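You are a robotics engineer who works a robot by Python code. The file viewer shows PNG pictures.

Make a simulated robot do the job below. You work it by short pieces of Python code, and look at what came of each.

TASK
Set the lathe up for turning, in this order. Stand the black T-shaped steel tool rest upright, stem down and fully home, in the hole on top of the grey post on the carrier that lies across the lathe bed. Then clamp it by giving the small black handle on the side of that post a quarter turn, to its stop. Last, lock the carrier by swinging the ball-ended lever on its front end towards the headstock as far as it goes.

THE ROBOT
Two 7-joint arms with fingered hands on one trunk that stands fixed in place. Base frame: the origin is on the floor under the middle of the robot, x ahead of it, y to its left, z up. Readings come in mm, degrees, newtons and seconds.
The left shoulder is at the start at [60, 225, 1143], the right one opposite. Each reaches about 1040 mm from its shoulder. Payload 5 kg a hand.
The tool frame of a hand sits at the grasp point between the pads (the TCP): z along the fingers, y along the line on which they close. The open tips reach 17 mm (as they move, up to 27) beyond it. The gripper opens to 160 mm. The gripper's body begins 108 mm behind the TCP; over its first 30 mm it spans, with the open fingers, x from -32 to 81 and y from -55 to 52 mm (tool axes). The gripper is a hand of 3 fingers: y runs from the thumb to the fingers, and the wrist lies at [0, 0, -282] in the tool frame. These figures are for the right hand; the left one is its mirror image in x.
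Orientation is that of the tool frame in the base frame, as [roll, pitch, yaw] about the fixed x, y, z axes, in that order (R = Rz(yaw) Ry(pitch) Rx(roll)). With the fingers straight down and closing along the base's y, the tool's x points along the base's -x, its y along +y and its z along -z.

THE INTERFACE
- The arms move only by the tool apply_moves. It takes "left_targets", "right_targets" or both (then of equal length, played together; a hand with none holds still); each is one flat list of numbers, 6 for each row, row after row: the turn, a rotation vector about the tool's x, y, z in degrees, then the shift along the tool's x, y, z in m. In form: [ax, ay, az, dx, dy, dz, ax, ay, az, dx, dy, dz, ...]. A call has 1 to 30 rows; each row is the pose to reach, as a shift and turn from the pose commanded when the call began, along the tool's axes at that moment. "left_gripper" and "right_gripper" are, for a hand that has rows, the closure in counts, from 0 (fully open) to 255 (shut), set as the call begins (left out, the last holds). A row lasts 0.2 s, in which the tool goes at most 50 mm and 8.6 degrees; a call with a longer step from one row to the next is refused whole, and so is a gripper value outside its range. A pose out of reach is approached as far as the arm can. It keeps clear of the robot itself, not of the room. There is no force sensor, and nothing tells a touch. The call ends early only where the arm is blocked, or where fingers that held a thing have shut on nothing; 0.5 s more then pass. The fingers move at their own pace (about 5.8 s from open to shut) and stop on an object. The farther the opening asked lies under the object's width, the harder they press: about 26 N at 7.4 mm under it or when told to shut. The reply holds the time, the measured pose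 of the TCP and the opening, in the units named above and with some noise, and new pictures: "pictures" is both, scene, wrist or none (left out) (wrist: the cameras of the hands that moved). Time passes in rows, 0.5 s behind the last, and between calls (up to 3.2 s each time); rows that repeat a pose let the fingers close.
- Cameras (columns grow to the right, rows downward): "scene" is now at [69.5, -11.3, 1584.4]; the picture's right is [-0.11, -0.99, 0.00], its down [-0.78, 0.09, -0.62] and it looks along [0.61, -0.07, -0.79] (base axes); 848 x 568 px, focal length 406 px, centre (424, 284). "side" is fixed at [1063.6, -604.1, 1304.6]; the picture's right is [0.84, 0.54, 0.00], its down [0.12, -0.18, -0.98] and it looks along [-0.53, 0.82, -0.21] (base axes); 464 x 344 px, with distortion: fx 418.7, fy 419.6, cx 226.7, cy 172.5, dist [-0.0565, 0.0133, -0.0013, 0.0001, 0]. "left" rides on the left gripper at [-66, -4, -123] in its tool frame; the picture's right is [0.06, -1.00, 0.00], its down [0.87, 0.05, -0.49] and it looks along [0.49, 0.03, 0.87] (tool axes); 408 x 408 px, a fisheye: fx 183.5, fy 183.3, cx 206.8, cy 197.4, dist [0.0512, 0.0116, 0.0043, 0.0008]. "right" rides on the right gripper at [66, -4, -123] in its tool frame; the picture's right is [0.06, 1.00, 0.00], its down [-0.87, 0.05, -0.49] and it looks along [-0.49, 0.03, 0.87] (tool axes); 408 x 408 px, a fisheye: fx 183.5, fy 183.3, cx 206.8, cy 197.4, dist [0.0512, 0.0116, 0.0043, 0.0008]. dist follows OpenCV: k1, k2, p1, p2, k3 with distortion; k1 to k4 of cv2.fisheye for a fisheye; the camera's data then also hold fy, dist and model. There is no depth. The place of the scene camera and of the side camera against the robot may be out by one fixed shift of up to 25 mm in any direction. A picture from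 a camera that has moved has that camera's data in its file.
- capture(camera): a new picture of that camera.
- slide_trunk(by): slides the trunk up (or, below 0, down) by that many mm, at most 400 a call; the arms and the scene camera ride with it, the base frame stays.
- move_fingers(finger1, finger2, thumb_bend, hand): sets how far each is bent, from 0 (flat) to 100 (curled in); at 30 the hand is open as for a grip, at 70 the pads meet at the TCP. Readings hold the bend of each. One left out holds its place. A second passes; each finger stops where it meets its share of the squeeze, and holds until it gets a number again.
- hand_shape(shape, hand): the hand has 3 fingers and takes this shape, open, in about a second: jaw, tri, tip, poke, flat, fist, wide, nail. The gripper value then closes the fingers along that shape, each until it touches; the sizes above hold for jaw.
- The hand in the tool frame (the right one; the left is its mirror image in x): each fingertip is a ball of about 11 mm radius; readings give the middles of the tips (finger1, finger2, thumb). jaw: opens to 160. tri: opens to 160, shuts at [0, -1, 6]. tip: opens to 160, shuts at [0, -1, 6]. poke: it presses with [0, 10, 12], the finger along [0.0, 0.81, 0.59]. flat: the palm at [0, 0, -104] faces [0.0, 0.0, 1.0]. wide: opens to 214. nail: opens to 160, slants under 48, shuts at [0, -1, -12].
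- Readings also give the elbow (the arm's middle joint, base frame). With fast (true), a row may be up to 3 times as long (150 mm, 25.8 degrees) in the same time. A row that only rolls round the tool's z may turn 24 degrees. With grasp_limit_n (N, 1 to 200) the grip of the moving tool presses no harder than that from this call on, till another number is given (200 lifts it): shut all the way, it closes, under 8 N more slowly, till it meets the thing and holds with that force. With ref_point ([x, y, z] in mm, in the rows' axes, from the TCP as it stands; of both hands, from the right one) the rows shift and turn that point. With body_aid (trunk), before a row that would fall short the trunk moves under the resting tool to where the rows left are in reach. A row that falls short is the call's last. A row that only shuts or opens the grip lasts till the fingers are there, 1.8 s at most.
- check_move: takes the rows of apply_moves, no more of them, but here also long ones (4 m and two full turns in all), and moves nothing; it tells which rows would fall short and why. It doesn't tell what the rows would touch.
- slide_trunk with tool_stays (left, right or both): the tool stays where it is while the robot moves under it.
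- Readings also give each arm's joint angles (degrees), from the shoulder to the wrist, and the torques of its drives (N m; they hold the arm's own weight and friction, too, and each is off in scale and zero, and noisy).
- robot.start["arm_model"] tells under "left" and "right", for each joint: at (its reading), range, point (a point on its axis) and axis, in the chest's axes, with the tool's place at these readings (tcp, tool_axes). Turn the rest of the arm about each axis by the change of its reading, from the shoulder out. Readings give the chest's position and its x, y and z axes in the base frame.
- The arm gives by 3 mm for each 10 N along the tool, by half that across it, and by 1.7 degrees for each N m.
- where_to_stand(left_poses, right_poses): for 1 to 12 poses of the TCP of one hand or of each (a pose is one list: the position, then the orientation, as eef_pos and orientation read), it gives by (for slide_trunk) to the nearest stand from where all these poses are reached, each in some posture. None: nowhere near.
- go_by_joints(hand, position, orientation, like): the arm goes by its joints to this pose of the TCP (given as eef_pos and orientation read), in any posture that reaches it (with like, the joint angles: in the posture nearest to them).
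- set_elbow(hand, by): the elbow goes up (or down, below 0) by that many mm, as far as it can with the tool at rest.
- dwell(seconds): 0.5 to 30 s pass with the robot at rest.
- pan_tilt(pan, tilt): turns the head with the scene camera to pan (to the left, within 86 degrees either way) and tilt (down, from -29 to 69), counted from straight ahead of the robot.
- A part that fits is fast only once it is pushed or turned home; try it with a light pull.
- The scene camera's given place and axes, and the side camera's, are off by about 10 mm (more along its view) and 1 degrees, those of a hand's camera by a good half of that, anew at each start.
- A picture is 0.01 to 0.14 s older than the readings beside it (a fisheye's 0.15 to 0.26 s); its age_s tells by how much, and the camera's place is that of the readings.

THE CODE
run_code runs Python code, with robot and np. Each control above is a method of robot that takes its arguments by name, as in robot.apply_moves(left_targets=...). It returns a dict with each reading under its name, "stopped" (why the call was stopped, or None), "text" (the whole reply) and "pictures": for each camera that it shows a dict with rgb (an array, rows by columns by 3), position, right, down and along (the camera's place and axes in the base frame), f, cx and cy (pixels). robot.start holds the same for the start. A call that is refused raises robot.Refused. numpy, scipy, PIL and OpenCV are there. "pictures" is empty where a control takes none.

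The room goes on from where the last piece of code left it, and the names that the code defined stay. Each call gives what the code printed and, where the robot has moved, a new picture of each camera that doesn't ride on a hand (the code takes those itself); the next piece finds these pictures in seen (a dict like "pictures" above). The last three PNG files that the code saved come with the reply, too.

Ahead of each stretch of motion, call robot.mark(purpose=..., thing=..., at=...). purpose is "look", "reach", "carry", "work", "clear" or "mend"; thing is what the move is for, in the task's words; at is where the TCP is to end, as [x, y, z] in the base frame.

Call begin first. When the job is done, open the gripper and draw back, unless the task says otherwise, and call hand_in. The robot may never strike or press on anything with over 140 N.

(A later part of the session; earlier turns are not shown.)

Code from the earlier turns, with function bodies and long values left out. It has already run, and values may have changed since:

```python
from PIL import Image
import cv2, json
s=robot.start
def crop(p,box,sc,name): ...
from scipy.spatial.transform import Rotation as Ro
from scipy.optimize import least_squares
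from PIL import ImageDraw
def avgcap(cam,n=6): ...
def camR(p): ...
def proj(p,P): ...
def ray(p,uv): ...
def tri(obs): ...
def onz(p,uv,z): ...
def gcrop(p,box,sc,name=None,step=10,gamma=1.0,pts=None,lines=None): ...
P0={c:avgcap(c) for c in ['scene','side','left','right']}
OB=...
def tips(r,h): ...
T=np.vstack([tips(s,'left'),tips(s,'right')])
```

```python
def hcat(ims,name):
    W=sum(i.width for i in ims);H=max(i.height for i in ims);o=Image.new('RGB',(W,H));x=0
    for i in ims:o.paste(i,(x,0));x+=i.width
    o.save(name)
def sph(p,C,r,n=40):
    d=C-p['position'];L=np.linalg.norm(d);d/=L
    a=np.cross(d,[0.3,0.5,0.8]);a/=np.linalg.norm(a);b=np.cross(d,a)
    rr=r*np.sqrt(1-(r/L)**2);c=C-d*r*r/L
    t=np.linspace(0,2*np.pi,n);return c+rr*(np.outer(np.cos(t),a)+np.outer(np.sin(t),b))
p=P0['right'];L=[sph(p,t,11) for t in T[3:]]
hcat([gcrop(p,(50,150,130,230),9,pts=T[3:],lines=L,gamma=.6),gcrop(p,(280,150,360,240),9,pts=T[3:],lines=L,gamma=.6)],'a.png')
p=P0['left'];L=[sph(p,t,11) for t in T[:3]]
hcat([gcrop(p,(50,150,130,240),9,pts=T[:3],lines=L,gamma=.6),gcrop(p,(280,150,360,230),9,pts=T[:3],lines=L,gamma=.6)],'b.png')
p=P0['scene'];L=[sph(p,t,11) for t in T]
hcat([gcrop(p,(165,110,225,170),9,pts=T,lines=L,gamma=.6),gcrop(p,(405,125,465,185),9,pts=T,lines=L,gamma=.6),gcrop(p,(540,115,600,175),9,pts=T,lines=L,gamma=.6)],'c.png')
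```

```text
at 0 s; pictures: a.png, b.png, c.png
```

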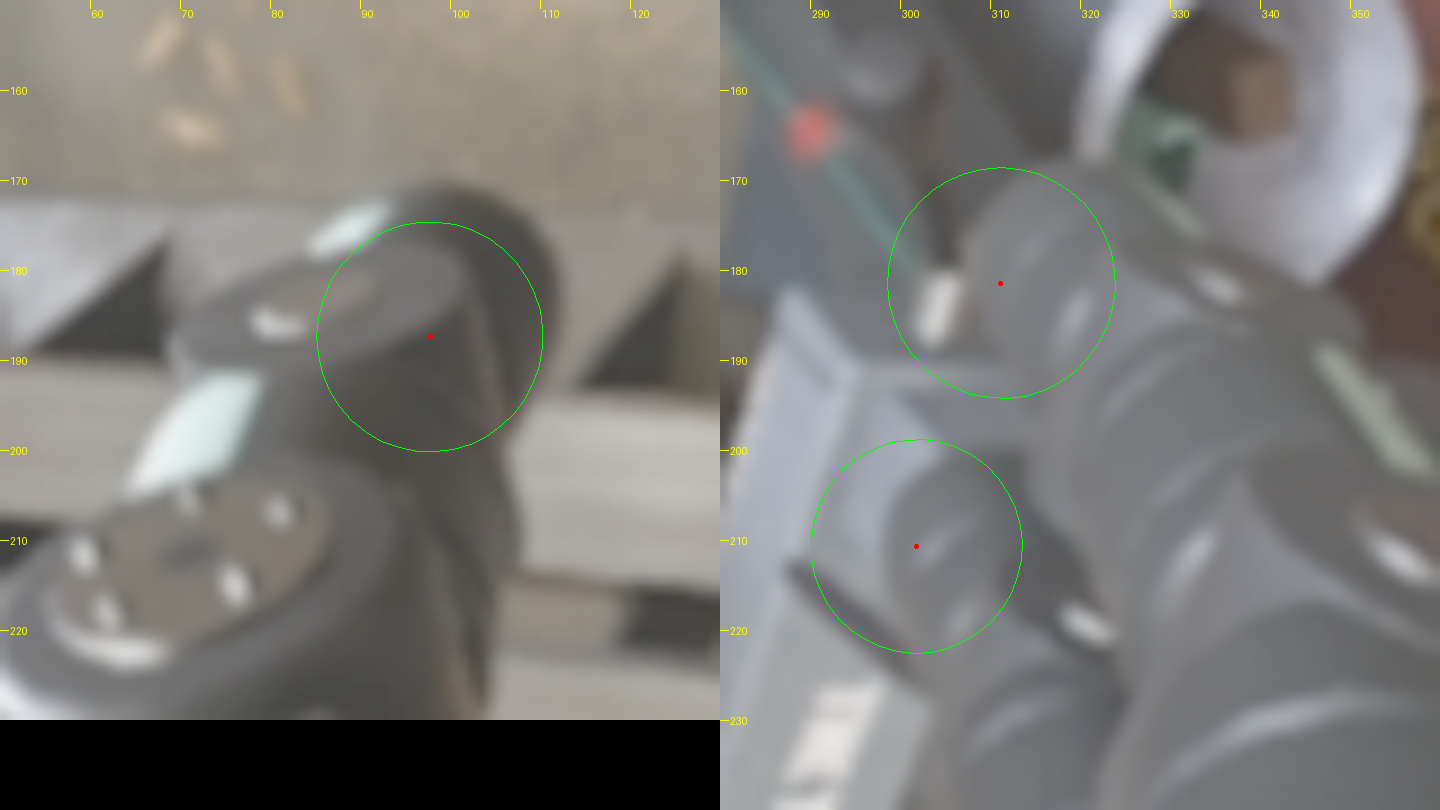

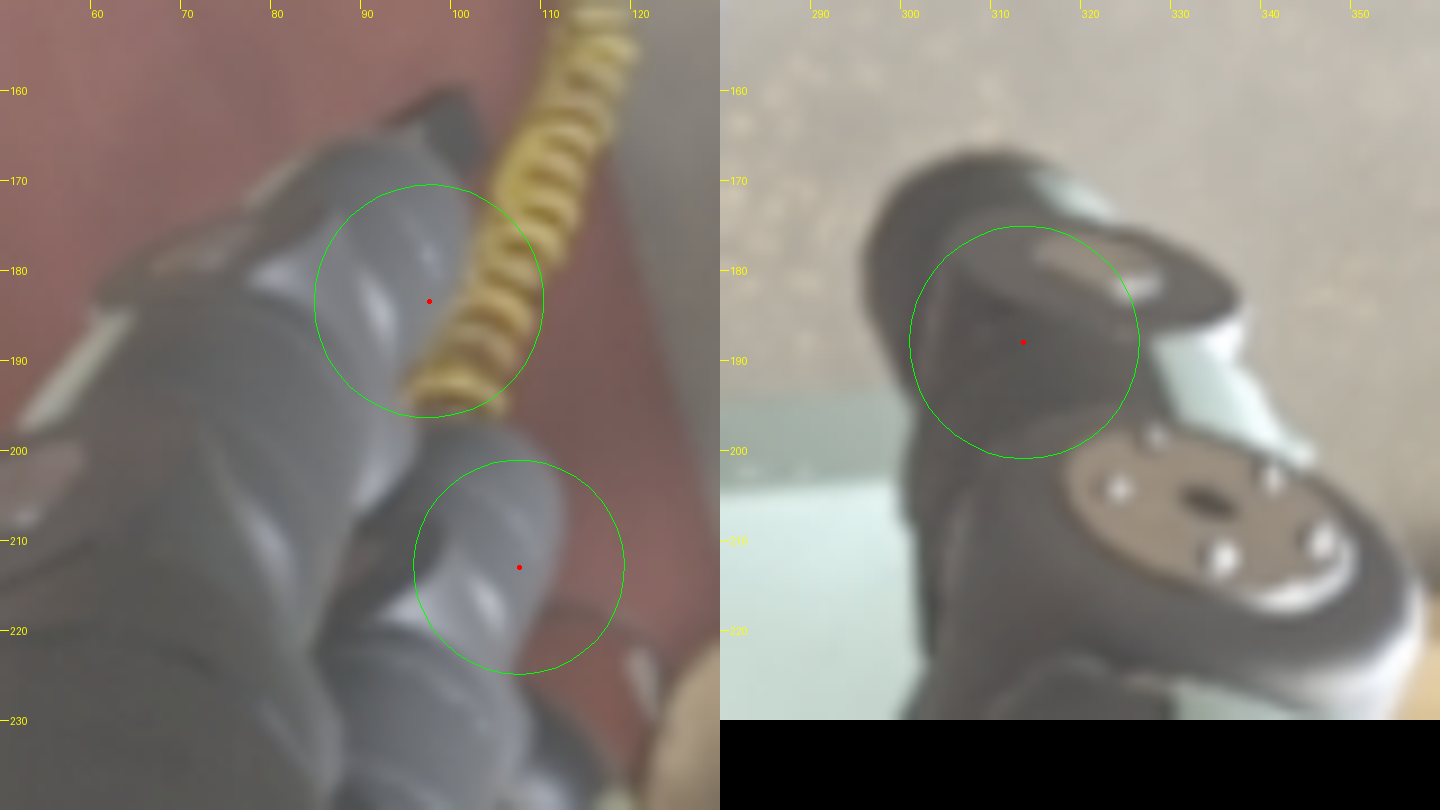

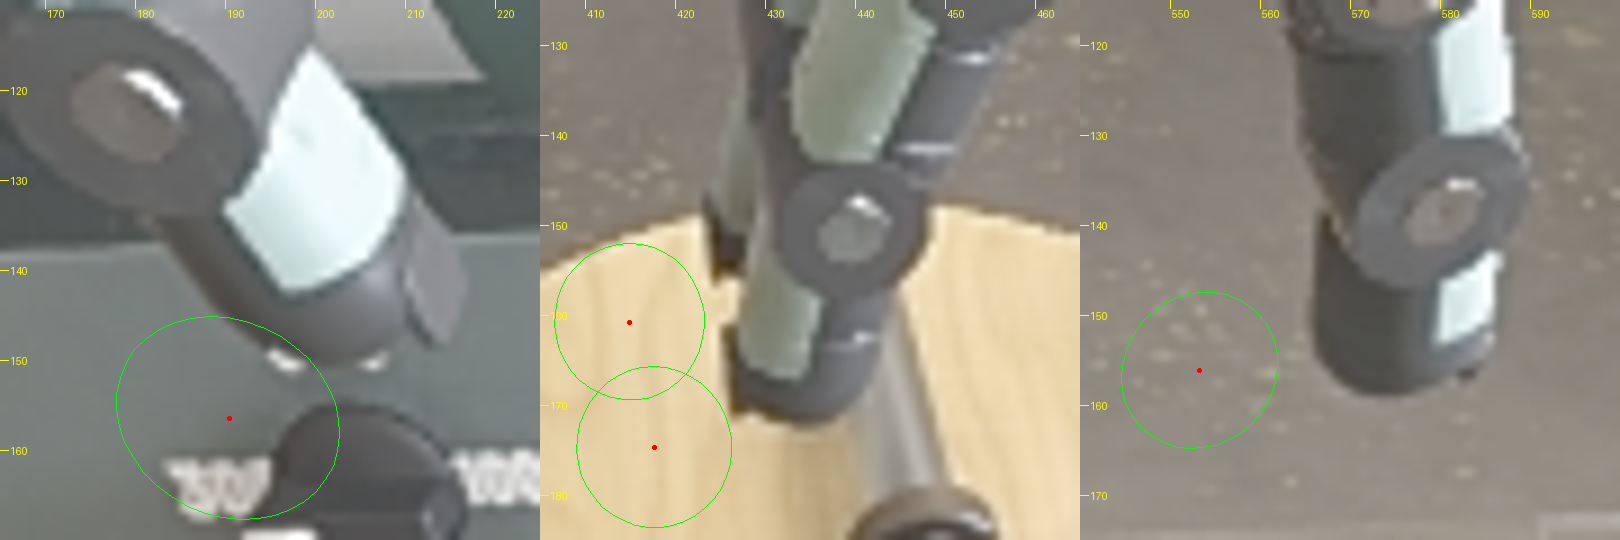

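```python
PICS={c:(c,P0[c]) for c in P0}
CT=[('side',T[5],(31.5,103)),('side',T[3],(117.3,98.5)),('side',T[4],(129.3,98.9)),('side',T[2],(179.3,61.8)),('side',T[1],(217.3,64.2)),('side',T[0],(226.8,64)),
('scene',T[5],(575.3,149.6)),('scene',T[3],(434.5,164.3)),('scene',T[2],(198.5,138.3)),
('right',T[5],(98.2,184.2)),('right',T[3],(318,179.5)),('right',T[4],(308.8,210.3)),
('left',T[2],(309.3,180.5)),('left',T[0],(90.7,176.8)),('left',T[1],(102,207.7))]
CAMS=['scene','side','left','right']
def corr(p,x):
    q=dict(p);R=camR(p);R2=R@Ro.from_rotvec(np.radians(x[3:])).as_matrix()
    q['position']=np.array(p['position'])+R@x[:3];q['right'],q['down'],q['along']=R2.T;return q
def BA(extra=None,verbose=True):
    global CX,PT
    names=list(OB)
    X0=np.array([tri([(PICS[c][1],np.array(uv)) for c,uv in OB[k].items()])[0] for k in names])
    def res(v,show=False):
        cx={c:v[6*i:6*i+6] for i,c in enumerate(CAMS)}
        X=dict(zip(names,v[24:].reshape(-1,3)))
        pc={k:corr(p,cx[c]) for k,(c,p) in PICS.items()}
        r=[]
        for c in CAMS:
            sp,sr=(15,.8) if c in('scene','side') else (3.5,.45)
            r+=list(cx[c][:3]/sp)+list(cx[c][3:]/sr)
        for c in pc:
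            ks=[k for k in names if c in OB[k]]
            if not ks: continue
            e=proj(pc[c],[X[k] for k in ks])-np.array([OB[k][c] for k in ks])
            r+=list(e.ravel()/0.6)
            if show: print(c,{k:a.round(1).tolist() for k,a in zip(ks,e) if abs(a).max()>1})
        for c,t,uv in CT:
            e=proj(pc[c],t)[0]-uv; r+=list(e/1.2)
            if show and abs(e).max()>1.3: print('ct',c,e.round(1))
        if extra: r+=extra(X)
        return np.array(r)
    o=least_squares(res,np.r_[np.zeros(24),X0.ravel()],loss='soft_l1',f_scale=1.5,x_scale='jac')
    CX={c:o.x[6*i:6*i+6] for i,c in enumerate(CAMS)};PT=dict(zip(names,o.x[24:].reshape(-1,3)))
    sd=np.sqrt(np.diag(np.linalg.inv(o.jac.T@o.jac)))
    if verbose:
        res(o.x,True)
        for c in CAMS: print(c,CX[c].round(2))
        for i,k in enumerate(names): print(k,PT[k].round(1),sd[24+3*i:27+3*i].round(1))
def ex1(X):
    r=[(X[k][2]-X['hole'][2])/.5 for k in['pFL','pFR','pBR','pBL']]
    r+=list((X['pFR']-X['bFR'])[:2]/.5)+list((X['pBR']-X['bBR'])[:2]/.5)
    r+=[(X['barLs'][2]-X['barRs'][2])/1,(X['barLr'][2]-X['barRr'][2])/1,(X['bFR'][2]-X['bBR'][2])/.5,(X['bFR'][2]-X['carBR'][2])/3]
    return r
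BA(ex1)
```

```text
scene {}
side {'barLs': [-0.0, -1.3], 'barLr': [-1.4, -0.7]}
left {'ball': [0.4, 1.0], 'shaftend': [-0.1, -1.3]}
right {'bBR': [-11.2, 7.3], 'shaftend': [0.6, -3.2]}
scene [-13.69   0.63  19.49  -0.75  -0.38  -1.4 ]
side [13.31 13.26  4.79  0.36  0.56  0.12]
left [3.95 6.03 1.53 0.13 0.45 0.26]
right [-2.2   1.09  5.49 -0.21 -0.5  -0.14]
hole [ 700.1  162.6 1088.6] [2.  1.5 1.9]
pFL [ 673.4  188.1 1088.7] [1.9 1.5 1.9]
pFR [ 673.8  136.8 1088.5] [1.9 1.5 1.9]
pBR [ 725.5  137.3 1088.6] [2.2 1.8 1.9]
pBL [ 726.1  188.7 1088.6] [2.2 1.9 1.9]
bFR [673.8 136.9 935.7] [1.9 1.5 2.7]
bBR [725.5 137.4 935.5] [2.2 1.8 2.7]
htip [723.6 101.2 971.5] [2.3 1.9 2.6]
hub [ 707.1  113.6 1070.4] [2.2 1.7 2.2]
ball [553.   76.1 985.7] [2.  1.4 2.3]
barLs [737.7 -17.  965.5] [2.5 1.8 2.8]
barLr [717.3 -18.  961.5] [2.6 1.7 2.7]
barRs [ 755.5 -243.7  975.8] [3.1 2.  2.9]
barRr [ 734.  -245.   972.1] [3.  2.  2.8]
collar [ 810.3 -125.9  970.8] [3.1 2.  2.8]
stemend [ 911.9 -117.4  982.5] [3.7 2.7 3.1]
rodL [710.9 -16.7 952.4] [2.9 1.8 3.4]
rodR [ 729.7 -247.6  964.5] [3.  2.  2.8]
shaftend [636.1 168.7 898.5] [3.6 2.  4.4]
carBR [1118.6  120.6  935. ] [7.2 3.6 4. ]
at 0 s; pictures: none, as the robot has not moved
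```

```python
del OB['bBR']['right']; del OB['shaftend']['right']
OB['brass']=dict(scene=(272.7,191.2),side=(366,253))
OB['green']=dict(scene=(230,208),left=(169.5,11.5))
OB['red']=dict(scene=(201.5,210),left=(146,16))
BA(ex1)
PC={k:corr(p,CX[c]) for k,(c,p) in PICS.items()}
gcrop(P0['scene'],(150,20,360,260),5,'a.png',step=20,gamma=.7)
gcrop(P0['side'],(280,60,464,300),5,'b.png',step=20,gamma=.7)
# disc edge
E={'scene':[(387.8,180),(392,167),(402,157.3),(415,151),(455,148.7),(470,152.5),(485,162),(494,174),(496.3,185),(390,192),(398,203),(406,209)],
'side':[(270,290.8),(250,291.7),(235,295.8),(300,293),(330,301.5),(355,314.5),(372,332),(187,340)],
'right':[(168.5,237),(171,247),(180,258),(195,265.5),(210,267.7),(228,264),(241,255.5),(249,238),(245,224)]}
def rd(v):
    return np.array([np.linalg.norm(onz(PC[c],uv,v[2])[:2]-v[:2])-v[3] for c in E for uv in E[c]])
o=least_squares(rd,[820,-125,950,125]);print(o.x,o.fun.round(1))
```

```text
scene {}
side {'barLs': [-0.1, -1.4], 'barLr': [-1.4, -0.8]}
left {}
right {}
ct scene [ 0.5 -1.5]
scene [-13.56   0.78  19.51  -0.75  -0.4   -1.36]
side [13.58 13.41  4.59  0.37  0.55  0.15]
left [ 3.36  5.67  1.35 -0.01  0.64  0.22]
right [-2.26  1.09  5.55 -0.19 -0.47 -0.13]
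hole [ 700.   162.7 1088.5] [1.9 1.5 1.9]
pFL [ 673.2  188.2 1088.7] [1.8 1.5 1.9]
pFR [ 673.7  136.9 1088.4] [1.8 1.4 1.9]
pBR [ 726.2  136.8 1088.5] [2.1 1.6 1.9]
pBL [ 726.2  188.7 1088.6] [2.1 1.8 1.9]
bFR [673.7 137.  935.7] [1.9 1.5 2.6]
bBR [726.3 136.9 935.6] [2.2 1.7 2.7]
htip [723.6 101.3 971.5] [2.3 1.8 2.6]
hub [ 707.2  113.5 1070.4] [2.1 1.6 2.1]
ball [552.8  76.1 985.8] [2.  1.4 2.3]
barLs [737.6 -17.  965.5] [2.5 1.7 2.8]
barLr [717.2 -17.9 961.5] [2.6 1.6 2.7]
barRs [ 755.4 -243.6  975.6] [3.1 1.9 2.8]
barRr [ 733.9 -244.9  971.9] [3.  1.9 2.8]
collar [ 810.3 -125.9  970.6] [3.  1.8 2.8]
stemend [ 911.9 -117.2  982.2] [3.6 2.5 3.1]
rodL [710.4 -16.7 952.8] [2.9 1.7 3.4]
rodR [ 729.6 -247.5  964.3] [2.9 1.9 2.8]
shaftend [630.6 168.4 904.6] [3.1 1.9 4.4]
carBR [1118.3  120.5  935.2] [7.1 3.2 4. ]
brass [878.3 285.6 929.2] [2.8 2.9 3.3]
green [746.5 334.9 997.6] [4.2 2.4 4.8]
red [744.8 391.  997.9] [4.6 2.9 5.3]
[ 864.9515624  -118.87292446  948.7645308   131.3796262 ] [-2.5 -1.5 -0.8 -0.3 -1.   0.9 -1.2 -1.9 -1.3 -1.1  0.9  2.  -0.3  2.2
 -0.7 -0.4 -2.  -1.8 -3.1  0.3  0.7 -0.3  0.2  1.7  4.3  3.5  2.   0.5
  1. ]
at 0 s; pictures: a.png, b.png
```

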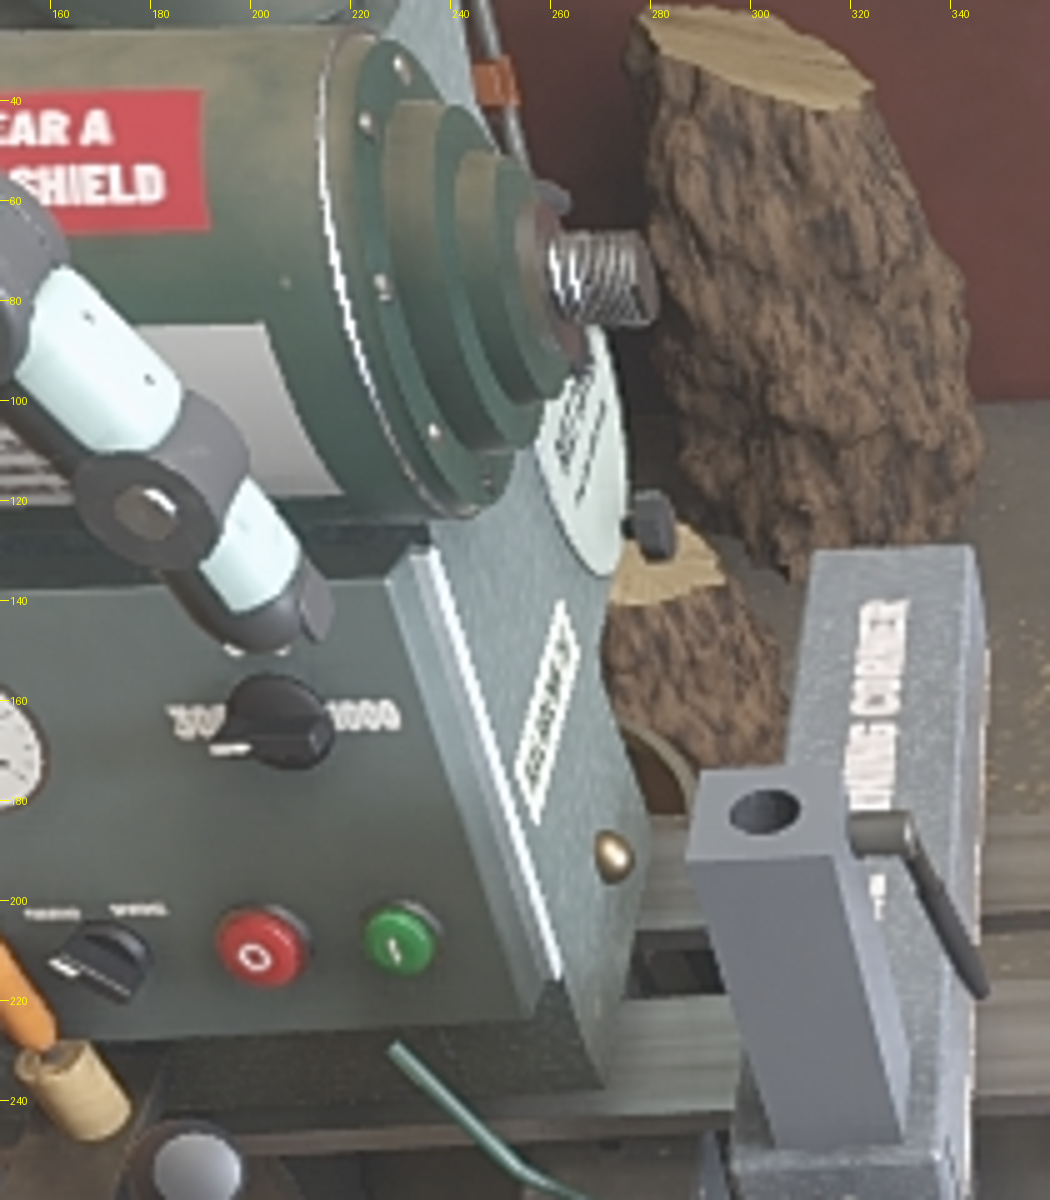

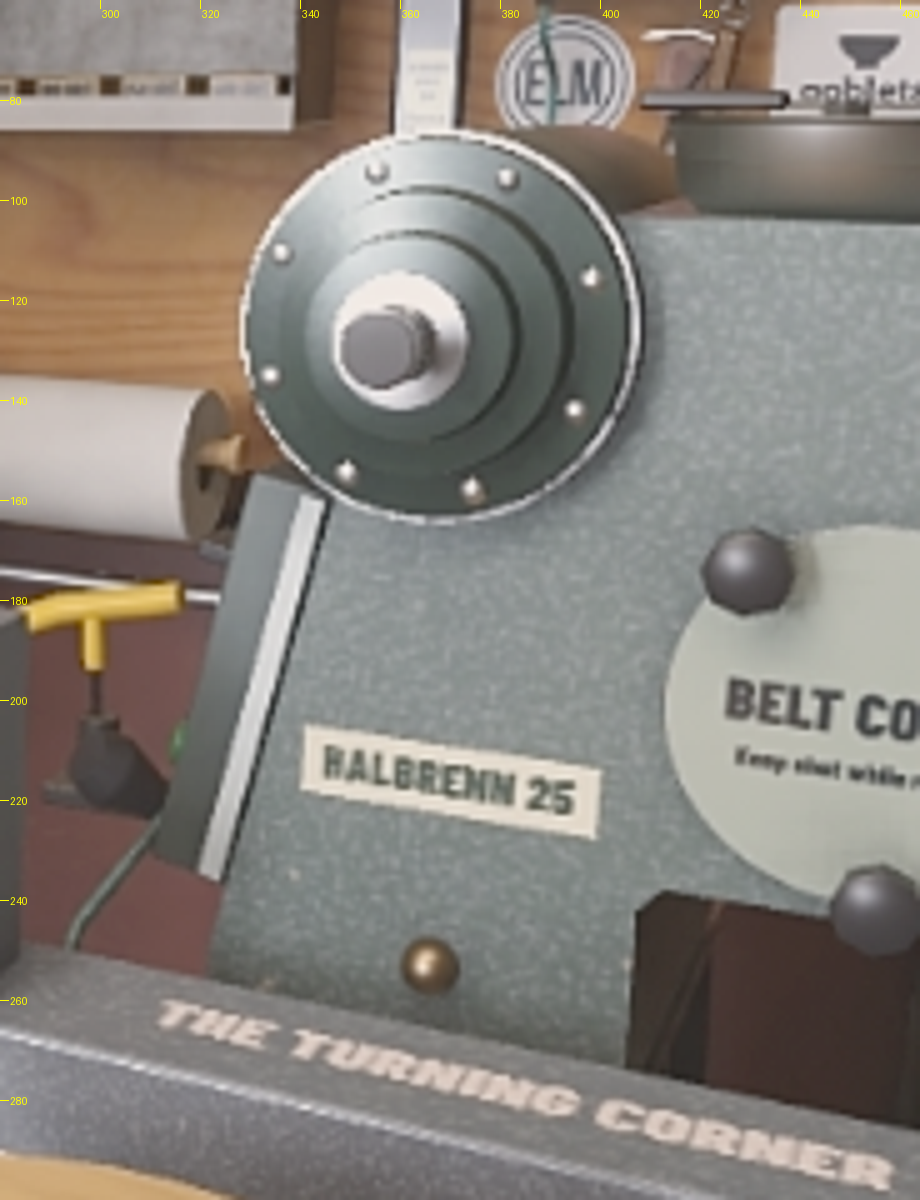

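```python
for k,a,b in [('spindle',(280,76),(355.5,130)),('b1',(223,44.3),(355.5,94.3)),('b2',(230.3,33.5),(381.5,95.3)),('b3',(226.3,77),(336,110.3)),('b4',(237,106.5),(334,135)),('b5',(247.5,116.8),(349.3,154)),('knob',(281,125),(429.5,174.5)),
 ('l1',(252.7,171),(341,204.8)),('l2',(257.3,185),(340,217.5)),('l3',(262,139.5),(400,214)),('l4',(266,151.5),(399,227.3))]:
    OB[k]=dict(scene=a,side=b)
def ex2(X):
    return ex1(X)[:-4]+ex1(X)[-2:]+[(X['l1'][2]-X['l3'][2])/1.5,(X['l2'][2]-X['l4'][2])/1.5]
BA(ex2)
PC={k:corr(p,CX[c]) for k,(c,p) in PICS.items()}
o=least_squares(rd,[820,-125,950,125]);print(o.x,o.fun.round(1))
from scipy.spatial.transform import Slerp
def RM(rpy): return Ro.from_euler('xyz',rpy,degrees=True).as_matrix()
def RPY(R): return Ro.from_matrix(R).as_euler('xyz',degrees=True)
def rot(ax,deg): 
    ax=np.array(ax,float);return Ro.from_rotvec(ax/np.linalg.norm(ax)*np.radians(deg)).as_matrix()
def unit(v): v=np.array(v,float);return v/np.linalg.norm(v)
def pose(r,h): return np.array(r[h+'_eef_pos'],float),RM(r[h+'_orientation'])
CMD={h:pose(s,h) for h in('left','right')}
def rows(h,path,base=None):
    p0,R0=base or CMD[h];out=[]
    for p,R in path:
        out+=list(np.degrees(Ro.from_matrix(R0.T@R).as_rotvec()))+list(R0.T@(np.array(p)-p0)/1000)
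    return [float(x) for x in out]
def interp(a,b,t):
    rv=Ro.from_matrix(a[1].T@b[1]).as_rotvec()
    return (np.array(a[0])+(np.array(b[0])-a[0])*t,a[1]@Ro.from_rotvec(rv*t).as_matrix())
def ease(t): return t*t*(3-2*t)
def line(a,b,n,e=True): return [interp(a,b,ease(i/n) if e else i/n) for i in range(1,n+1)]
LOG=[]
def show(r,h):
    p,R=pose(r,h)
    print('t',r['t'],h,'stop',r['stopped'],'pos',p,'err',(p-CMD[h][0]).round(1),'rot err',np.degrees(Ro.from_matrix(R@CMD[h][1].T).as_rotvec()).round(2),'open',r[h+'_opening'])
    print('  q',r[h+'_joint angles'],'tau',r[h+'_joint torques'],'tips',r[h+'_fingertips'],'chest',r['chest position'])
def go(right=None,left=None,quiet=False,**kw):
    global last
    if right: kw['right_targets']=rows('right',right)
    if left: kw['left_targets']=rows('left',left)
    r=robot.apply_moves(**kw);last=r
    for h,pa in(('right',right),('left',left)):
        if pa:
            CMD[h]=(np.array(pa[-1][0],float),pa[-1][1])
            if not quiet: show(r,h)
    LOG.append((r,dict(CMD)))
    if r['stopped']: print(r['text'])
    return r
ax=unit(PT['stemend']-PT['collar']);print(ax,np.degrees(np.arctan2(ax[1],ax[0])),np.degrees(np.arcsin(ax[2])))
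ty=unit(np.cross([0,0,1],ax));Rg=np.c_[-ax,ty,np.cross(-ax,ty)];print(RPY(Rg))
G=PT['collar']-ax*35-Rg[:,2]*8
Rin=np.array([[0,0,1],[0,-1,0],[1,0,0]],float).T
Rf=np.array([[0,0,-1],[0,1,0],[1,0,0]],float).T
path=[(G-Rg[:,2]*100,Rg),(G,Rg),(G+[-10,0,80],Rg),([720,-80,1150],rot([0,1,0],45)@Rf),([720,-50,1200],Rf)]
for sg in(1,-1):
    pa=path+[([710,0,1230],Rf@rot([0,0,1],90*sg)),([700,80,1250],Rf@rot([0,0,1],179*sg)),([692,162,1250],Rin),([692,162,1128],Rin)]
    print(robot.check_move(right_targets=rows('right',pa))['text'])
```

```text
scene {'knob': [-0.3, -40.1], 'l1': [0.3, 1.7]}
side {'barLr': [-1.0, 0.1], 'knob': [-0.5, 1.6]}
left {}
right {}
scene [-14.69   2.13  18.98  -0.6   -0.21  -1.51]
side [9.49 9.57 7.91 0.13 0.79 0.24]
left [ 3.09  5.69  1.32 -0.03  0.75  0.32]
right [-1.75  0.99  5.16 -0.26 -0.66 -0.23]
hole [ 699.6  161.9 1088.9] [1.9 1.5 1.8]
pFL [ 672.9  187.3 1089. ] [1.8 1.5 1.8]
pFR [ 673.3  135.8 1088.8] [1.8 1.4 1.8]
pBR [ 725.7  135.7 1088.9] [2.1 1.6 1.8]
pBL [ 725.6  187.8 1088.9] [2.1 1.8 1.8]
bFR [673.4 135.8 936.5] [1.8 1.5 2.5]
bBR [725.8 135.7 936.4] [2.1 1.6 2.5]
htip [723.1  99.8 972.6] [2.2 1.8 2.4]
hub [ 706.6  112.6 1071.1] [2.1 1.6 2.1]
ball [552.6  75.  986.6] [1.9 1.4 2.2]
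barLs [737.4 -18.3 965.4] [2.4 1.7 2.5]
barLr [717.  -19.  961.6] [2.4 1.6 2.5]
barRs [ 754.1 -244.8  979.9] [2.9 1.9 2.6]
barRr [ 732.8 -246.   976.2] [2.8 1.9 2.6]
collar [ 808.8 -127.1  973.3] [2.9 1.9 2.6]
stemend [ 909.7 -118.8  984.7] [3.4 2.5 2.9]
rodL [710.3 -18.  953.7] [2.8 1.7 3.3]
rodR [ 728.3 -248.2  967.6] [2.8 1.9 2.6]
shaftend [630.6 166.8 904.7] [3.1 1.9 4.3]
carBR [1118.8  119.2  936. ] [7.1 3.3 3.9]
brass [877.7 283.9 929.6] [2.7 2.8 3.1]
green [746.6 333.9 996.8] [4.1 2.3 4.5]
red [745.1 390.1 996.8] [4.5 2.8 5. ]
spindle [ 861.4  192.4 1205.2] [2.6 2.  2.2]
b1 [ 838.1  265.8 1269.8] [2.5 2.1 2.2]
b2 [ 889.   264.6 1267.6] [2.7 2.2 2.2]
b3 [ 799.4  265.4 1235.1] [2.3 2.  2. ]
b4 [ 798.   265.1 1183.9] [2.3 2.  2.1]
b5 [ 832.1  265.3 1145.6] [2.4 2.2 2.3]
knob [ 992.1  227.7 1125.5] [3.1 2.9 4.4]
l1 [ 816.2  288.7 1029.4] [2.8 2.5 2.9]
l2 [814.3 289.  998.5] [2.4 2.5 2.7]
l3 [ 939.1  288.3 1028.4] [2.8 2.8 2.9]
l4 [939.2 288.7 998.1] [2.9 2.9 2.9]
[ 863.9637256  -120.56955218  950.86885411  131.37033837] [-2.2 -1.2 -0.4  0.3 -0.   1.9 -0.7 -2.  -1.8 -0.8  1.2  2.3 -0.4  2.4
 -0.3 -0.8 -2.5 -2.6 -4.1  0.4 -0.  -0.8  0.   1.6  4.1  3.2  1.7  0.3
  1. ]
[0.99023545 0.08236188 0.11247345] 4.754577777616571 6.457918752448432
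[-180.            6.45791875 -175.24542222]
right hand would fall short: row 8 (row 8: the arm is stretched; short by 47.0 mm and 208.0 degrees; another posture of the arm reaches the last pose; with body_aid the robot looks for a place from which the rows are in reach)
right fingertips at the last pose, as now bent (base frame): [[698.0, 72.0, 1143.0], [698.0, 72.0, 1113.0], [697.0, 254.0, 1129.0]]
right hand would fall short: row 7, 8, 9 (row 7: the arm would meet the other arm; short by 38.0 mm and 48.0 degrees; another posture of the arm reaches the last pose; with body_aid the robot looks for a place from which the rows are in reach)
right fingertips at the last pose, as now bent (base frame): [[698.0, 72.0, 1143.0], [698.0, 72.0, 1113.0], [697.0, 254.0, 1129.0]]
at 0 s; pictures: scene, side
```

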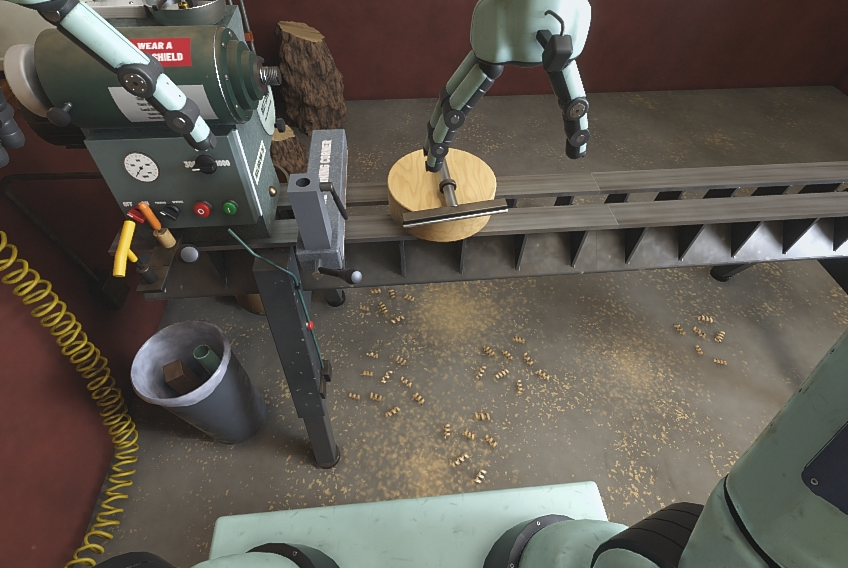

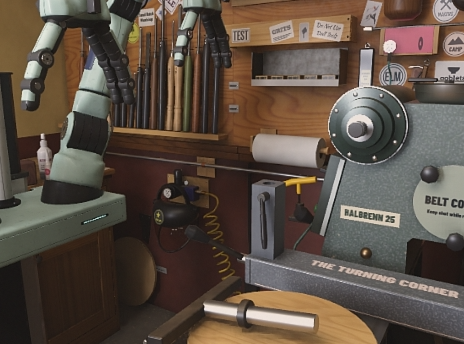

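```python
del OB['knob']
AM=s['arm_model']
def fk(h,q,chest=(0,0,1143.)):
    m=AM[h];R=np.eye(3);t=np.array(chest,float);ps=[];axs=[]
    for i in range(7):
        a=unit(m['axis'][i]);p=np.array(m['point'][i])
        ps.append(R@p+t);axs.append(R@a)
        Ri=Ro.from_rotvec(a*np.radians(q[i]-m['at'][i])).as_matrix()
        t=t+R@(p-Ri@p);R=R@Ri
    return R@np.array(m['tcp'])+t,R@np.array(m['tool_axes']).T,np.array(ps),np.array(axs)
def jac(h,q,chest=(0,0,1143.)):
    p,R,ps,axs=fk(h,q,chest)
    return np.vstack([np.cross(axs,p-ps).T/1000,axs.T])
def ik(h,q,tg,chest=(0,0,1143.),it=40,lim=True):
    q=np.array(q,float);rg=np.array(AM[h]['range'])
    for i in range(it):
        p,R,_,_=fk(h,q,chest);e=np.r_[(tg[0]-p)/1000,Ro.from_matrix(tg[1]@R.T).as_rotvec()]
        if np.abs(e).max()<2e-4:break
        J=jac(h,q,chest);dq=J.T@np.linalg.solve(J@J.T+1e-4*np.eye(6),e)
        q+=np.degrees(dq)*min(1,.15/np.abs(dq).max())
        if lim:q=np.clip(q,rg[:,0],rg[:,1])
    return q,np.abs(e).max()
def simpath(h,q,path,start,n=12,lim=False):
    a=start
    for b in path:
        b=(np.array(b[0],float),b[1])
        for tg in line(a,b,n,False): q,e=ik(h,q,tg,lim=lim)
        ps=fk(h,q)[2];print(np.round(b[0]),q.round(),round(e,3),'elbow',ps[3].round(),'wrist',ps[5].round());a=b
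    return q
for sg in(1,-1):
    pa=path+[([710,0,1230],Rf@rot([0,0,1],90*sg)),([700,80,1250],Rf@rot([0,0,1],179*sg)),([692,162,1250],Rin),([692,162,1128],Rin)]
    simpath('right',s['right_joint angles'],pa,CMD['right']);print()
```

```text
[ 762. -131. 1077.] [  -9.   52.   11.   54.  -57.   91. -100.] 0.0 elbow [ 393. -246. 1369.] wrist [ 730. -134. 1357.]
[ 773. -130.  977.] [ -5.  57.  12.  58. -55.  78. -93.] 0.0 elbow [ 415. -252. 1332.] wrist [ 742. -133. 1257.]
[ 763. -130. 1057.] [ -8.  52.  11.  55. -56.  88. -98.] 0.0 elbow [ 396. -248. 1364.] wrist [ 732. -133. 1337.]
[ 720.  -80. 1150.] [-23.  26.   2. 104. -84.  38. -24.] 0.0 elbow [ 254. -264. 1495.] wrist [ 521.  -80. 1349.]
[ 720.  -50. 1200.] [ -32.   34.   -7.  125. -176.   83.   40.] 0.0 elbow [ 283. -207. 1479.] wrist [ 438.  -50. 1200.]
[ 710.    0. 1230.] [ -16.   36.   21.  121. -173.   91.  110.] 0.0 elbow [ 311. -246. 1458.] wrist [ 428.    0. 1230.]
[ 700.   80. 1250.] [  -8.   49.   46.  113. -180.  107.  173.] 0.0 elbow [ 375. -242. 1395.] wrist [ 418.   80. 1250.]
[ 692.  162. 1250.] [ -18.   56.   44.  103. -179.  110.  169.] 0.0 elbow [ 383. -168. 1378.] wrist [ 410.  162. 1250.]
[ 692.  162. 1128.] [ -19.   65.   35.  105. -189.  117.  177.] 0.0 elbow [ 410. -135. 1323.] wrist [ 410.  162. 1128.]

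[ 762. -131. 1077.] [  -9.   52.   11.   54.  -57.   91. -100.] 0.0 elbow [ 393. -246. 1369.] wrist [ 730. -134. 1357.]
[ 773. -130.  977.] [ -5.  57.  12.  58. -55.  78. -93.] 0.0 elbow [ 415. -252. 1332.] wrist [ 742. -133. 1257.]
[ 763. -130. 1057.] [ -8.  52.  11.  55. -56.  88. -98.] 0.0 elbow [ 396. -248. 1364.] wrist [ 732. -133. 1337.]
[ 720.  -80. 1150.] [-23.  26.   2. 104. -84.  38. -24.] 0.0 elbow [ 254. -264. 1495.] wrist [ 521.  -80. 1349.]
[ 720.  -50. 1200.] [ -32.   34.   -7.  125. -176.   83.   40.] 0.0 elbow [ 283. -207. 1479.] wrist [ 438.  -50. 1200.]
[ 710.    0. 1230.] [ -57.   38.  -30.  121. -163.   70.  -39.] 0.0 elbow [ 224. -119. 1496.] wrist [ 428.   -0. 1230.]
[ 700.   80. 1250.] [ -82.   54.  -54.  113. -144.   50. -113.] 0.0 elbow [ 141.   11. 1461.] wrist [ 418.   80. 1250.]
[ 692.  162. 1250.] [ -84.   61.  -52.  103. -127.   45. -124.] 0.0 elbow [ 126.   50. 1431.] wrist [ 410.  162. 1250.]
[ 692.  162. 1128.] [ -80.   72.  -47.  105. -133.   54. -111.] 0.0 elbow [ 153.   99. 1365.] wrist [ 410.  162. 1128.]
at 0 s; pictures: none, as the robot has not moved
```

```python
rng=np.random.default_rng(0)
def postures(h,tg,n=80):
    rg=np.array(AM[h]['range']);out=[]
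    for i in range(n):
        q,e=ik(h,rng.uniform(rg[:,0]*.7,rg[:,1]*.7),(np.array(tg[0],float),tg[1]),it=80)
        if e<1e-3 and q[1]>0: out.append((q,fk(h,q)[2][3]))
    out.sort(key=lambda a:(a[0][5]>0,a[1][2]))
    for q,el in out: print(q.round(),el.round())
    return out
_=postures('right',([692,162,1235],Rin));print()
_=postures('right',(G,Rg),40)
```

```text
[  -4.  118.  111.  103.   13. -119.   -4.] [ 417. -104.  999.]
[  -4.  118.  111.  103.   13. -119.   -4.] [ 417. -104.  999.]
[  -4.  118.  111.  103.   13. -119.   -4.] [ 417. -104.  999.]
[  -4.  118.  111.  103.   13. -119.   -4.] [ 417. -104.  999.]
[  -1.   91.   84.  103.   47. -132.   34.] [ 461. -179. 1149.]
[  -2.   84.   77.  103.   55. -131.   42.] [ 458. -188. 1195.]
[ -96.   99.  -91.  103.  -15.   -9. -172.] [  55.  171. 1222.]
[-96.  95. -88. 103.  16.  -9. 153.] [  55.  165. 1247.]
[  -5.   76.   69.  103.   61. -128.   49.] [ 448. -191. 1248.]
[  -6.   73.   66.  103.   63. -127.   51.] [ 443. -191. 1264.]
[-96.  92. -85. 103.  37. -10. 131.] [  56.  159. 1267.]
[  -7.   70.   62.  103.   65. -124.   54.] [ 435. -189. 1287.]
[ -14.   61.   50.  103.   70. -116.   60.] [ 405. -176. 1346.]
[ -14.   61.   50.  103.   70. -116.   60.] [ 405. -175. 1347.]
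[ -28.   51.   28.  103.   74. -102.   67.] [ 346. -138. 1414.]
[ -29.   51.   27.  103.   74. -101.   67.] [ 344. -136. 1416.]
[-37.  49.  15. 103.  76. -94.  69.] [ 314. -114. 1437.]
[-38.  48.  14. 103.  76. -93.  69.] [ 309. -110. 1439.]
[-72.  53. -33. 103.  77. -62.  78.] [ 183.    0. 1455.]
[-71.  52. -31. 103.  77. -64.  77.] [ 190.   -7. 1457.]
[-69.  51. -29. 103.  77. -66.  77.] [ 196.  -13. 1458.]
[-53.  48.  -6. 103.  77. -81.  73.] [ 257.  -68. 1458.]
[ -92.  118. -111.  103.  109.   28.   62.] [  81.  176. 1101.]
[-96. 107. -99. 103. 123.  15.  45.] [  61.  178. 1170.]
[-96. 104. -96. 103. 134.  12.  33.] [  58.  176. 1192.]
[-96.  98. -91. 103. 164.   9.  -0.] [  55.  170. 1225.]
[-96.  98. -91. 103. 164.   9.  -0.] [  55.  170. 1225.]
[ -96.   94.  -87.  103. -164.    9.  -36.] [  55.  164. 1251.]
[ -33.   49.   21.  103. -164.   97. -171.] [ 328. -125. 1428.]
[ -33.   49.   21.  103. -164.   97. -171.] [ 328. -125. 1428.]
[ -60.   49.  -15.  104. -145.   75. -148.] [ 233.  -47. 1461.]

[-37.  77. -78.  58. -98. -89.  94.] [ 396.  -59. 1293.]
[ -37.   76.  -77.   58. -100.  -88.   94.] [ 396.  -61. 1295.]
[ -37.   75.  -75.   58. -102.  -87.   94.] [ 395.  -64. 1299.]
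[ -35.   70.  -62.   58. -117.  -81.   97.] [ 395.  -90. 1323.]
[ -2.  58.  18.  58. 164. -80. 135.] [ 418. -264. 1325.]
[ -33.   67.  -56.   58. -125.  -78.   99.] [ 395. -103. 1332.]
[ -23.   59.  -28.   58. -155.  -73.  111.] [ 401. -168. 1352.]
[ -19.   58.  -20.   58. -164.  -73.  115.] [ 403. -187. 1352.]
[ 10.  65.  50.  58. -96.  96. -88.] [ 434. -310. 1268.]
[  4.  60.  34.  58. -78.  87. -88.] [ 426. -290. 1301.]
[  3.  60.  30.  58. -74.  85. -89.] [ 424. -284. 1307.]
[  1.  59.  26.  58. -69.  83. -89.] [ 422. -276. 1315.]
[ -3.  57.  16.  58. -60.  80. -92.] [ 417. -260. 1328.]
[ -8.  57.   5.  58. -49.  77. -95.] [ 412. -240. 1339.]
[ -30.   64.  -46.   58.    2.   75. -120.] [ 396. -126. 1343.]
[ -15.   57.  -10.   58.  -34.   74. -101.] [ 407. -208. 1349.]
at 0 s; pictures: none, as the robot has not moved
```

```python
qa,_=ik('right',[-8,52,11,55,-56,88,-98],(G+[-60,-10,110],Rg))
qb,_=ik('right',[-14,50,35,115,70,-105,60],(np.array([700,-60,1235.]),Rin))
print(qa.round(),qb.round())
mid=[]
for t in np.linspace(0,1,17):
    p,R,ps,_=fk('right',qa+(qb-qa)*t);mid.append((p,R));print(round(t,2),p.round(),'z',R[:,2].round(2),'stem',(-R[:,0]).round(2),ps[3].round())
pa=[(G-Rg[:,2]*100,Rg),(G,Rg)]+mid+[([692,162,1240],Rin),([692,162,1128],Rin)]
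print(robot.check_move(right_targets=rows('right',pa))['text'])
```

```text
[ -7.  42.  12.  69. -55.  84. -93.] [  3.  34.  37. 128.  56. -93.  69.]
0.0 [ 713. -140. 1087.] z [ 0.11  0.01 -0.99] stem [0.99 0.08 0.11] [ 355. -275. 1414.]
0.06 [ 723.  -99. 1080.] z [ 0.18  0.13 -0.98] stem [ 0.98 -0.02  0.18] [ 353. -279. 1416.]
0.12 [ 731.  -58. 1080.] z [ 0.25  0.24 -0.94] stem [ 0.96 -0.15  0.22] [ 350. -282. 1417.]
0.19 [ 738.  -18. 1085.] z [ 0.31  0.36 -0.88] stem [ 0.93 -0.29  0.21] [ 348. -286. 1419.]
0.25 [ 743.   18. 1095.] z [ 0.38  0.46 -0.81] stem [ 0.88 -0.44  0.17] [ 345. -289. 1421.]
0.31 [ 747.   48. 1110.] z [ 0.44  0.54 -0.72] stem [ 0.82 -0.57  0.08] [ 343. -293. 1423.]
0.38 [ 751.   71. 1127.] z [ 0.51  0.59 -0.62] stem [ 0.73 -0.68 -0.05] [ 340. -296. 1425.]
0.44 [ 754.   86. 1146.] z [ 0.58  0.62 -0.53] stem [ 0.63 -0.75 -0.2 ] [ 337. -299. 1427.]
0.5 [ 758.   93. 1164.] z [ 0.65  0.63 -0.43] stem [ 0.51 -0.78 -0.36] [ 334. -302. 1429.]
0.56 [ 760.   92. 1181.] z [ 0.72  0.6  -0.35] stem [ 0.39 -0.76 -0.52] [ 331. -306. 1431.]
0.62 [ 761.   83. 1195.] z [ 0.79  0.55 -0.27] stem [ 0.27 -0.7  -0.66] [ 328. -309. 1433.]
0.69 [ 760.   68. 1206.] z [ 0.85  0.48 -0.21] stem [ 0.16 -0.61 -0.78] [ 325. -312. 1435.]
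0.75 [ 756.   47. 1214.] z [ 0.9   0.4  -0.15] stem [ 0.07 -0.49 -0.87] [ 322. -315. 1436.]
0.81 [ 748.   23. 1220.] z [ 0.95  0.3  -0.11] stem [ 0.   -0.36 -0.93] [ 319. -317. 1438.]
0.88 [ 736.   -4. 1225.] z [ 0.98  0.2  -0.07] stem [-0.03 -0.22 -0.97] [ 316. -320. 1440.]
0.94 [ 720.  -32. 1230.] z [ 0.99  0.1  -0.04] stem [-0.03 -0.1  -0.99] [ 312. -323. 1442.]
1.0 [ 700.  -60. 1235.] z [ 1.  0. -0.] stem [-0. -0. -1.] [ 309. -326. 1444.]
right hand would fall short: row 19 (row 19: the arm is stretched; short by 19.0 mm and 189.0 degrees; another posture of the arm reaches the last pose; with body_aid the robot looks for a place from which the rows are in reach)
right fingertips at the last pose, as now bent (base frame): [[698.0, 72.0, 1143.0], [698.0, 72.0, 1113.0], [697.0, 254.0, 1129.0]]
at 0 s; pictures: scene, side
```

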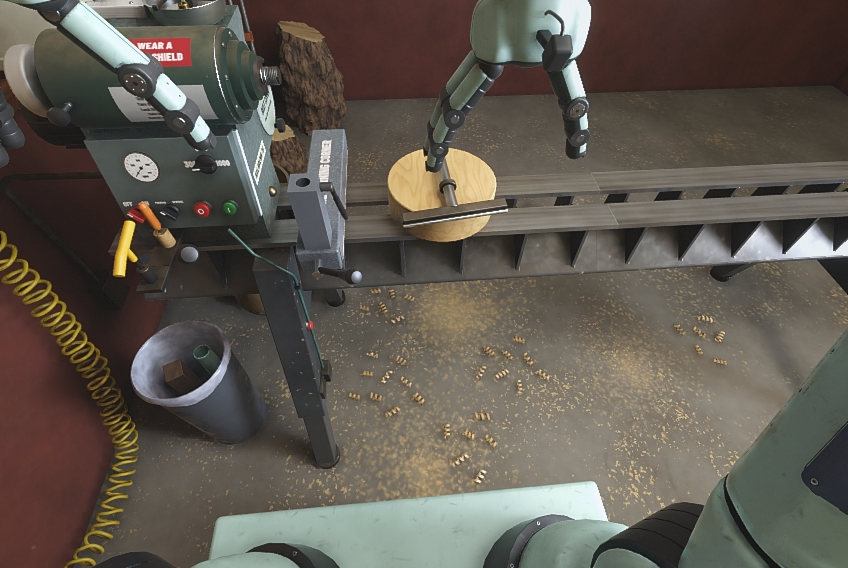

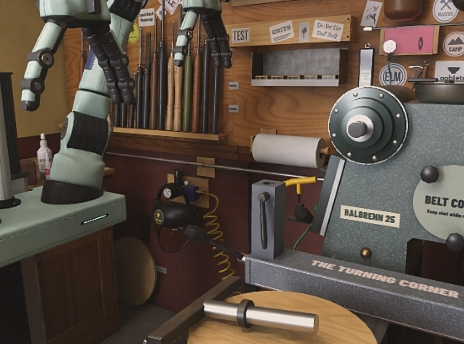

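```python
def rows(h,path,base=None):
    p0,R0=base or CMD[h];out=[];prev=np.zeros(3)
    for p,R in path:
        v=np.degrees(Ro.from_matrix(R0.T@R).as_rotvec());n=np.linalg.norm(v)
        if n>1:
            w=v/n*(n-360)
            if np.linalg.norm(w-prev)<np.linalg.norm(v-prev): v=w
        prev=v
        out+=list(v)+list(R0.T@(np.array(p)-p0)/1000)
    return [float(x) for x in out]
def chk(h,pa): print(robot.check_move(**{h+'_targets':rows(h,pa)})['text'].split('\n')[0])
chk('right',pa)
for sg in(1,-1):
    chk('right',path+[([710,0,1230],Rf@rot([0,0,1],90*sg)),([700,80,1250],Rf@rot([0,0,1],179*sg)),([692,162,1250],Rin),([692,162,1128],Rin)])
```

```text
every row is in reach
every row is in reach
right hand would fall short: row 7, 8, 9 (row 7: the arm would meet the other arm; short by 38.0 mm and 48.0 degrees; another posture of the arm reaches the last pose; with body_aid the robot looks for a place from which the rows are in reach)
at 0 s; pictures: scene, side
```

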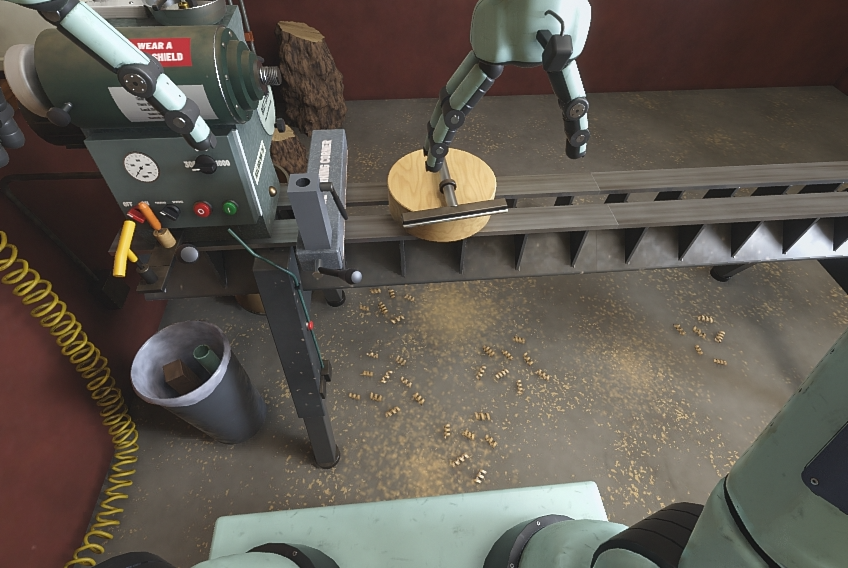

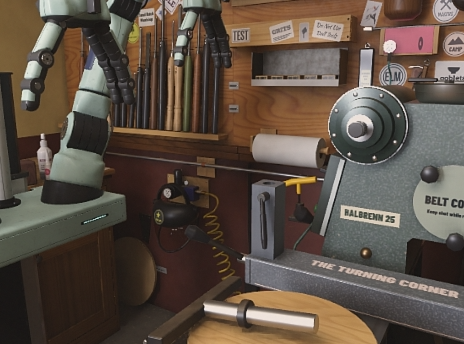

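```python
from math import comb
def bez(ctrl,Ra,Rb,n):
    ctrl=np.array(ctrl,float);m=len(ctrl)-1;out=[]
    for i in range(1,n+1):
        t=ease(i/n)
        p=sum(comb(m,k)*t**k*(1-t)**(m-k)*ctrl[k] for k in range(m+1))
        out.append((p,interp((p,Ra),(p,Rb),t)[1]))
    return out
robot.mark(purpose='reach',thing='black T-shaped steel tool rest',at=[float(x) for x in G.round()])
pre=G-Rg[:,2]*70
r=go(right=bez([CMD['right'][0],pre-Rg[:,2]*90+[-40,0,0],pre],CMD['right'][1],Rg,17),right_gripper=166)
P1={c:avgcap(c,4) for c in ['scene','side','right']};r1=r
gcrop(P1['right'],(0,0,408,408),3,'a.png',step=20,gamma=.8)
gcrop(P1['side'],(100,150,400,344),5,'b.png',gamma=.7)
```

```text
t 3.9 right stop None pos [ 765.8 -130.3 1047.2] err [0.4 0.5 0.4] rot err [ 0.09  0.07 -0.14] open 56.5
  q [-7.7, 52.8, 10.7, 55.7, -55.6, 86.6, -97.4] tau [-11.55, -28.23, 3.72, -9.31, 0.05, -0.36, -0.24] tips [[15.5, 38.4, 6.7], [-15.6, 37.8, 6.1], [-0.8, -40.6, 4.9]] chest [0.4, 0.4, 1142.1]
at 4 s; pictures: scene, side, a.png, b.png
```

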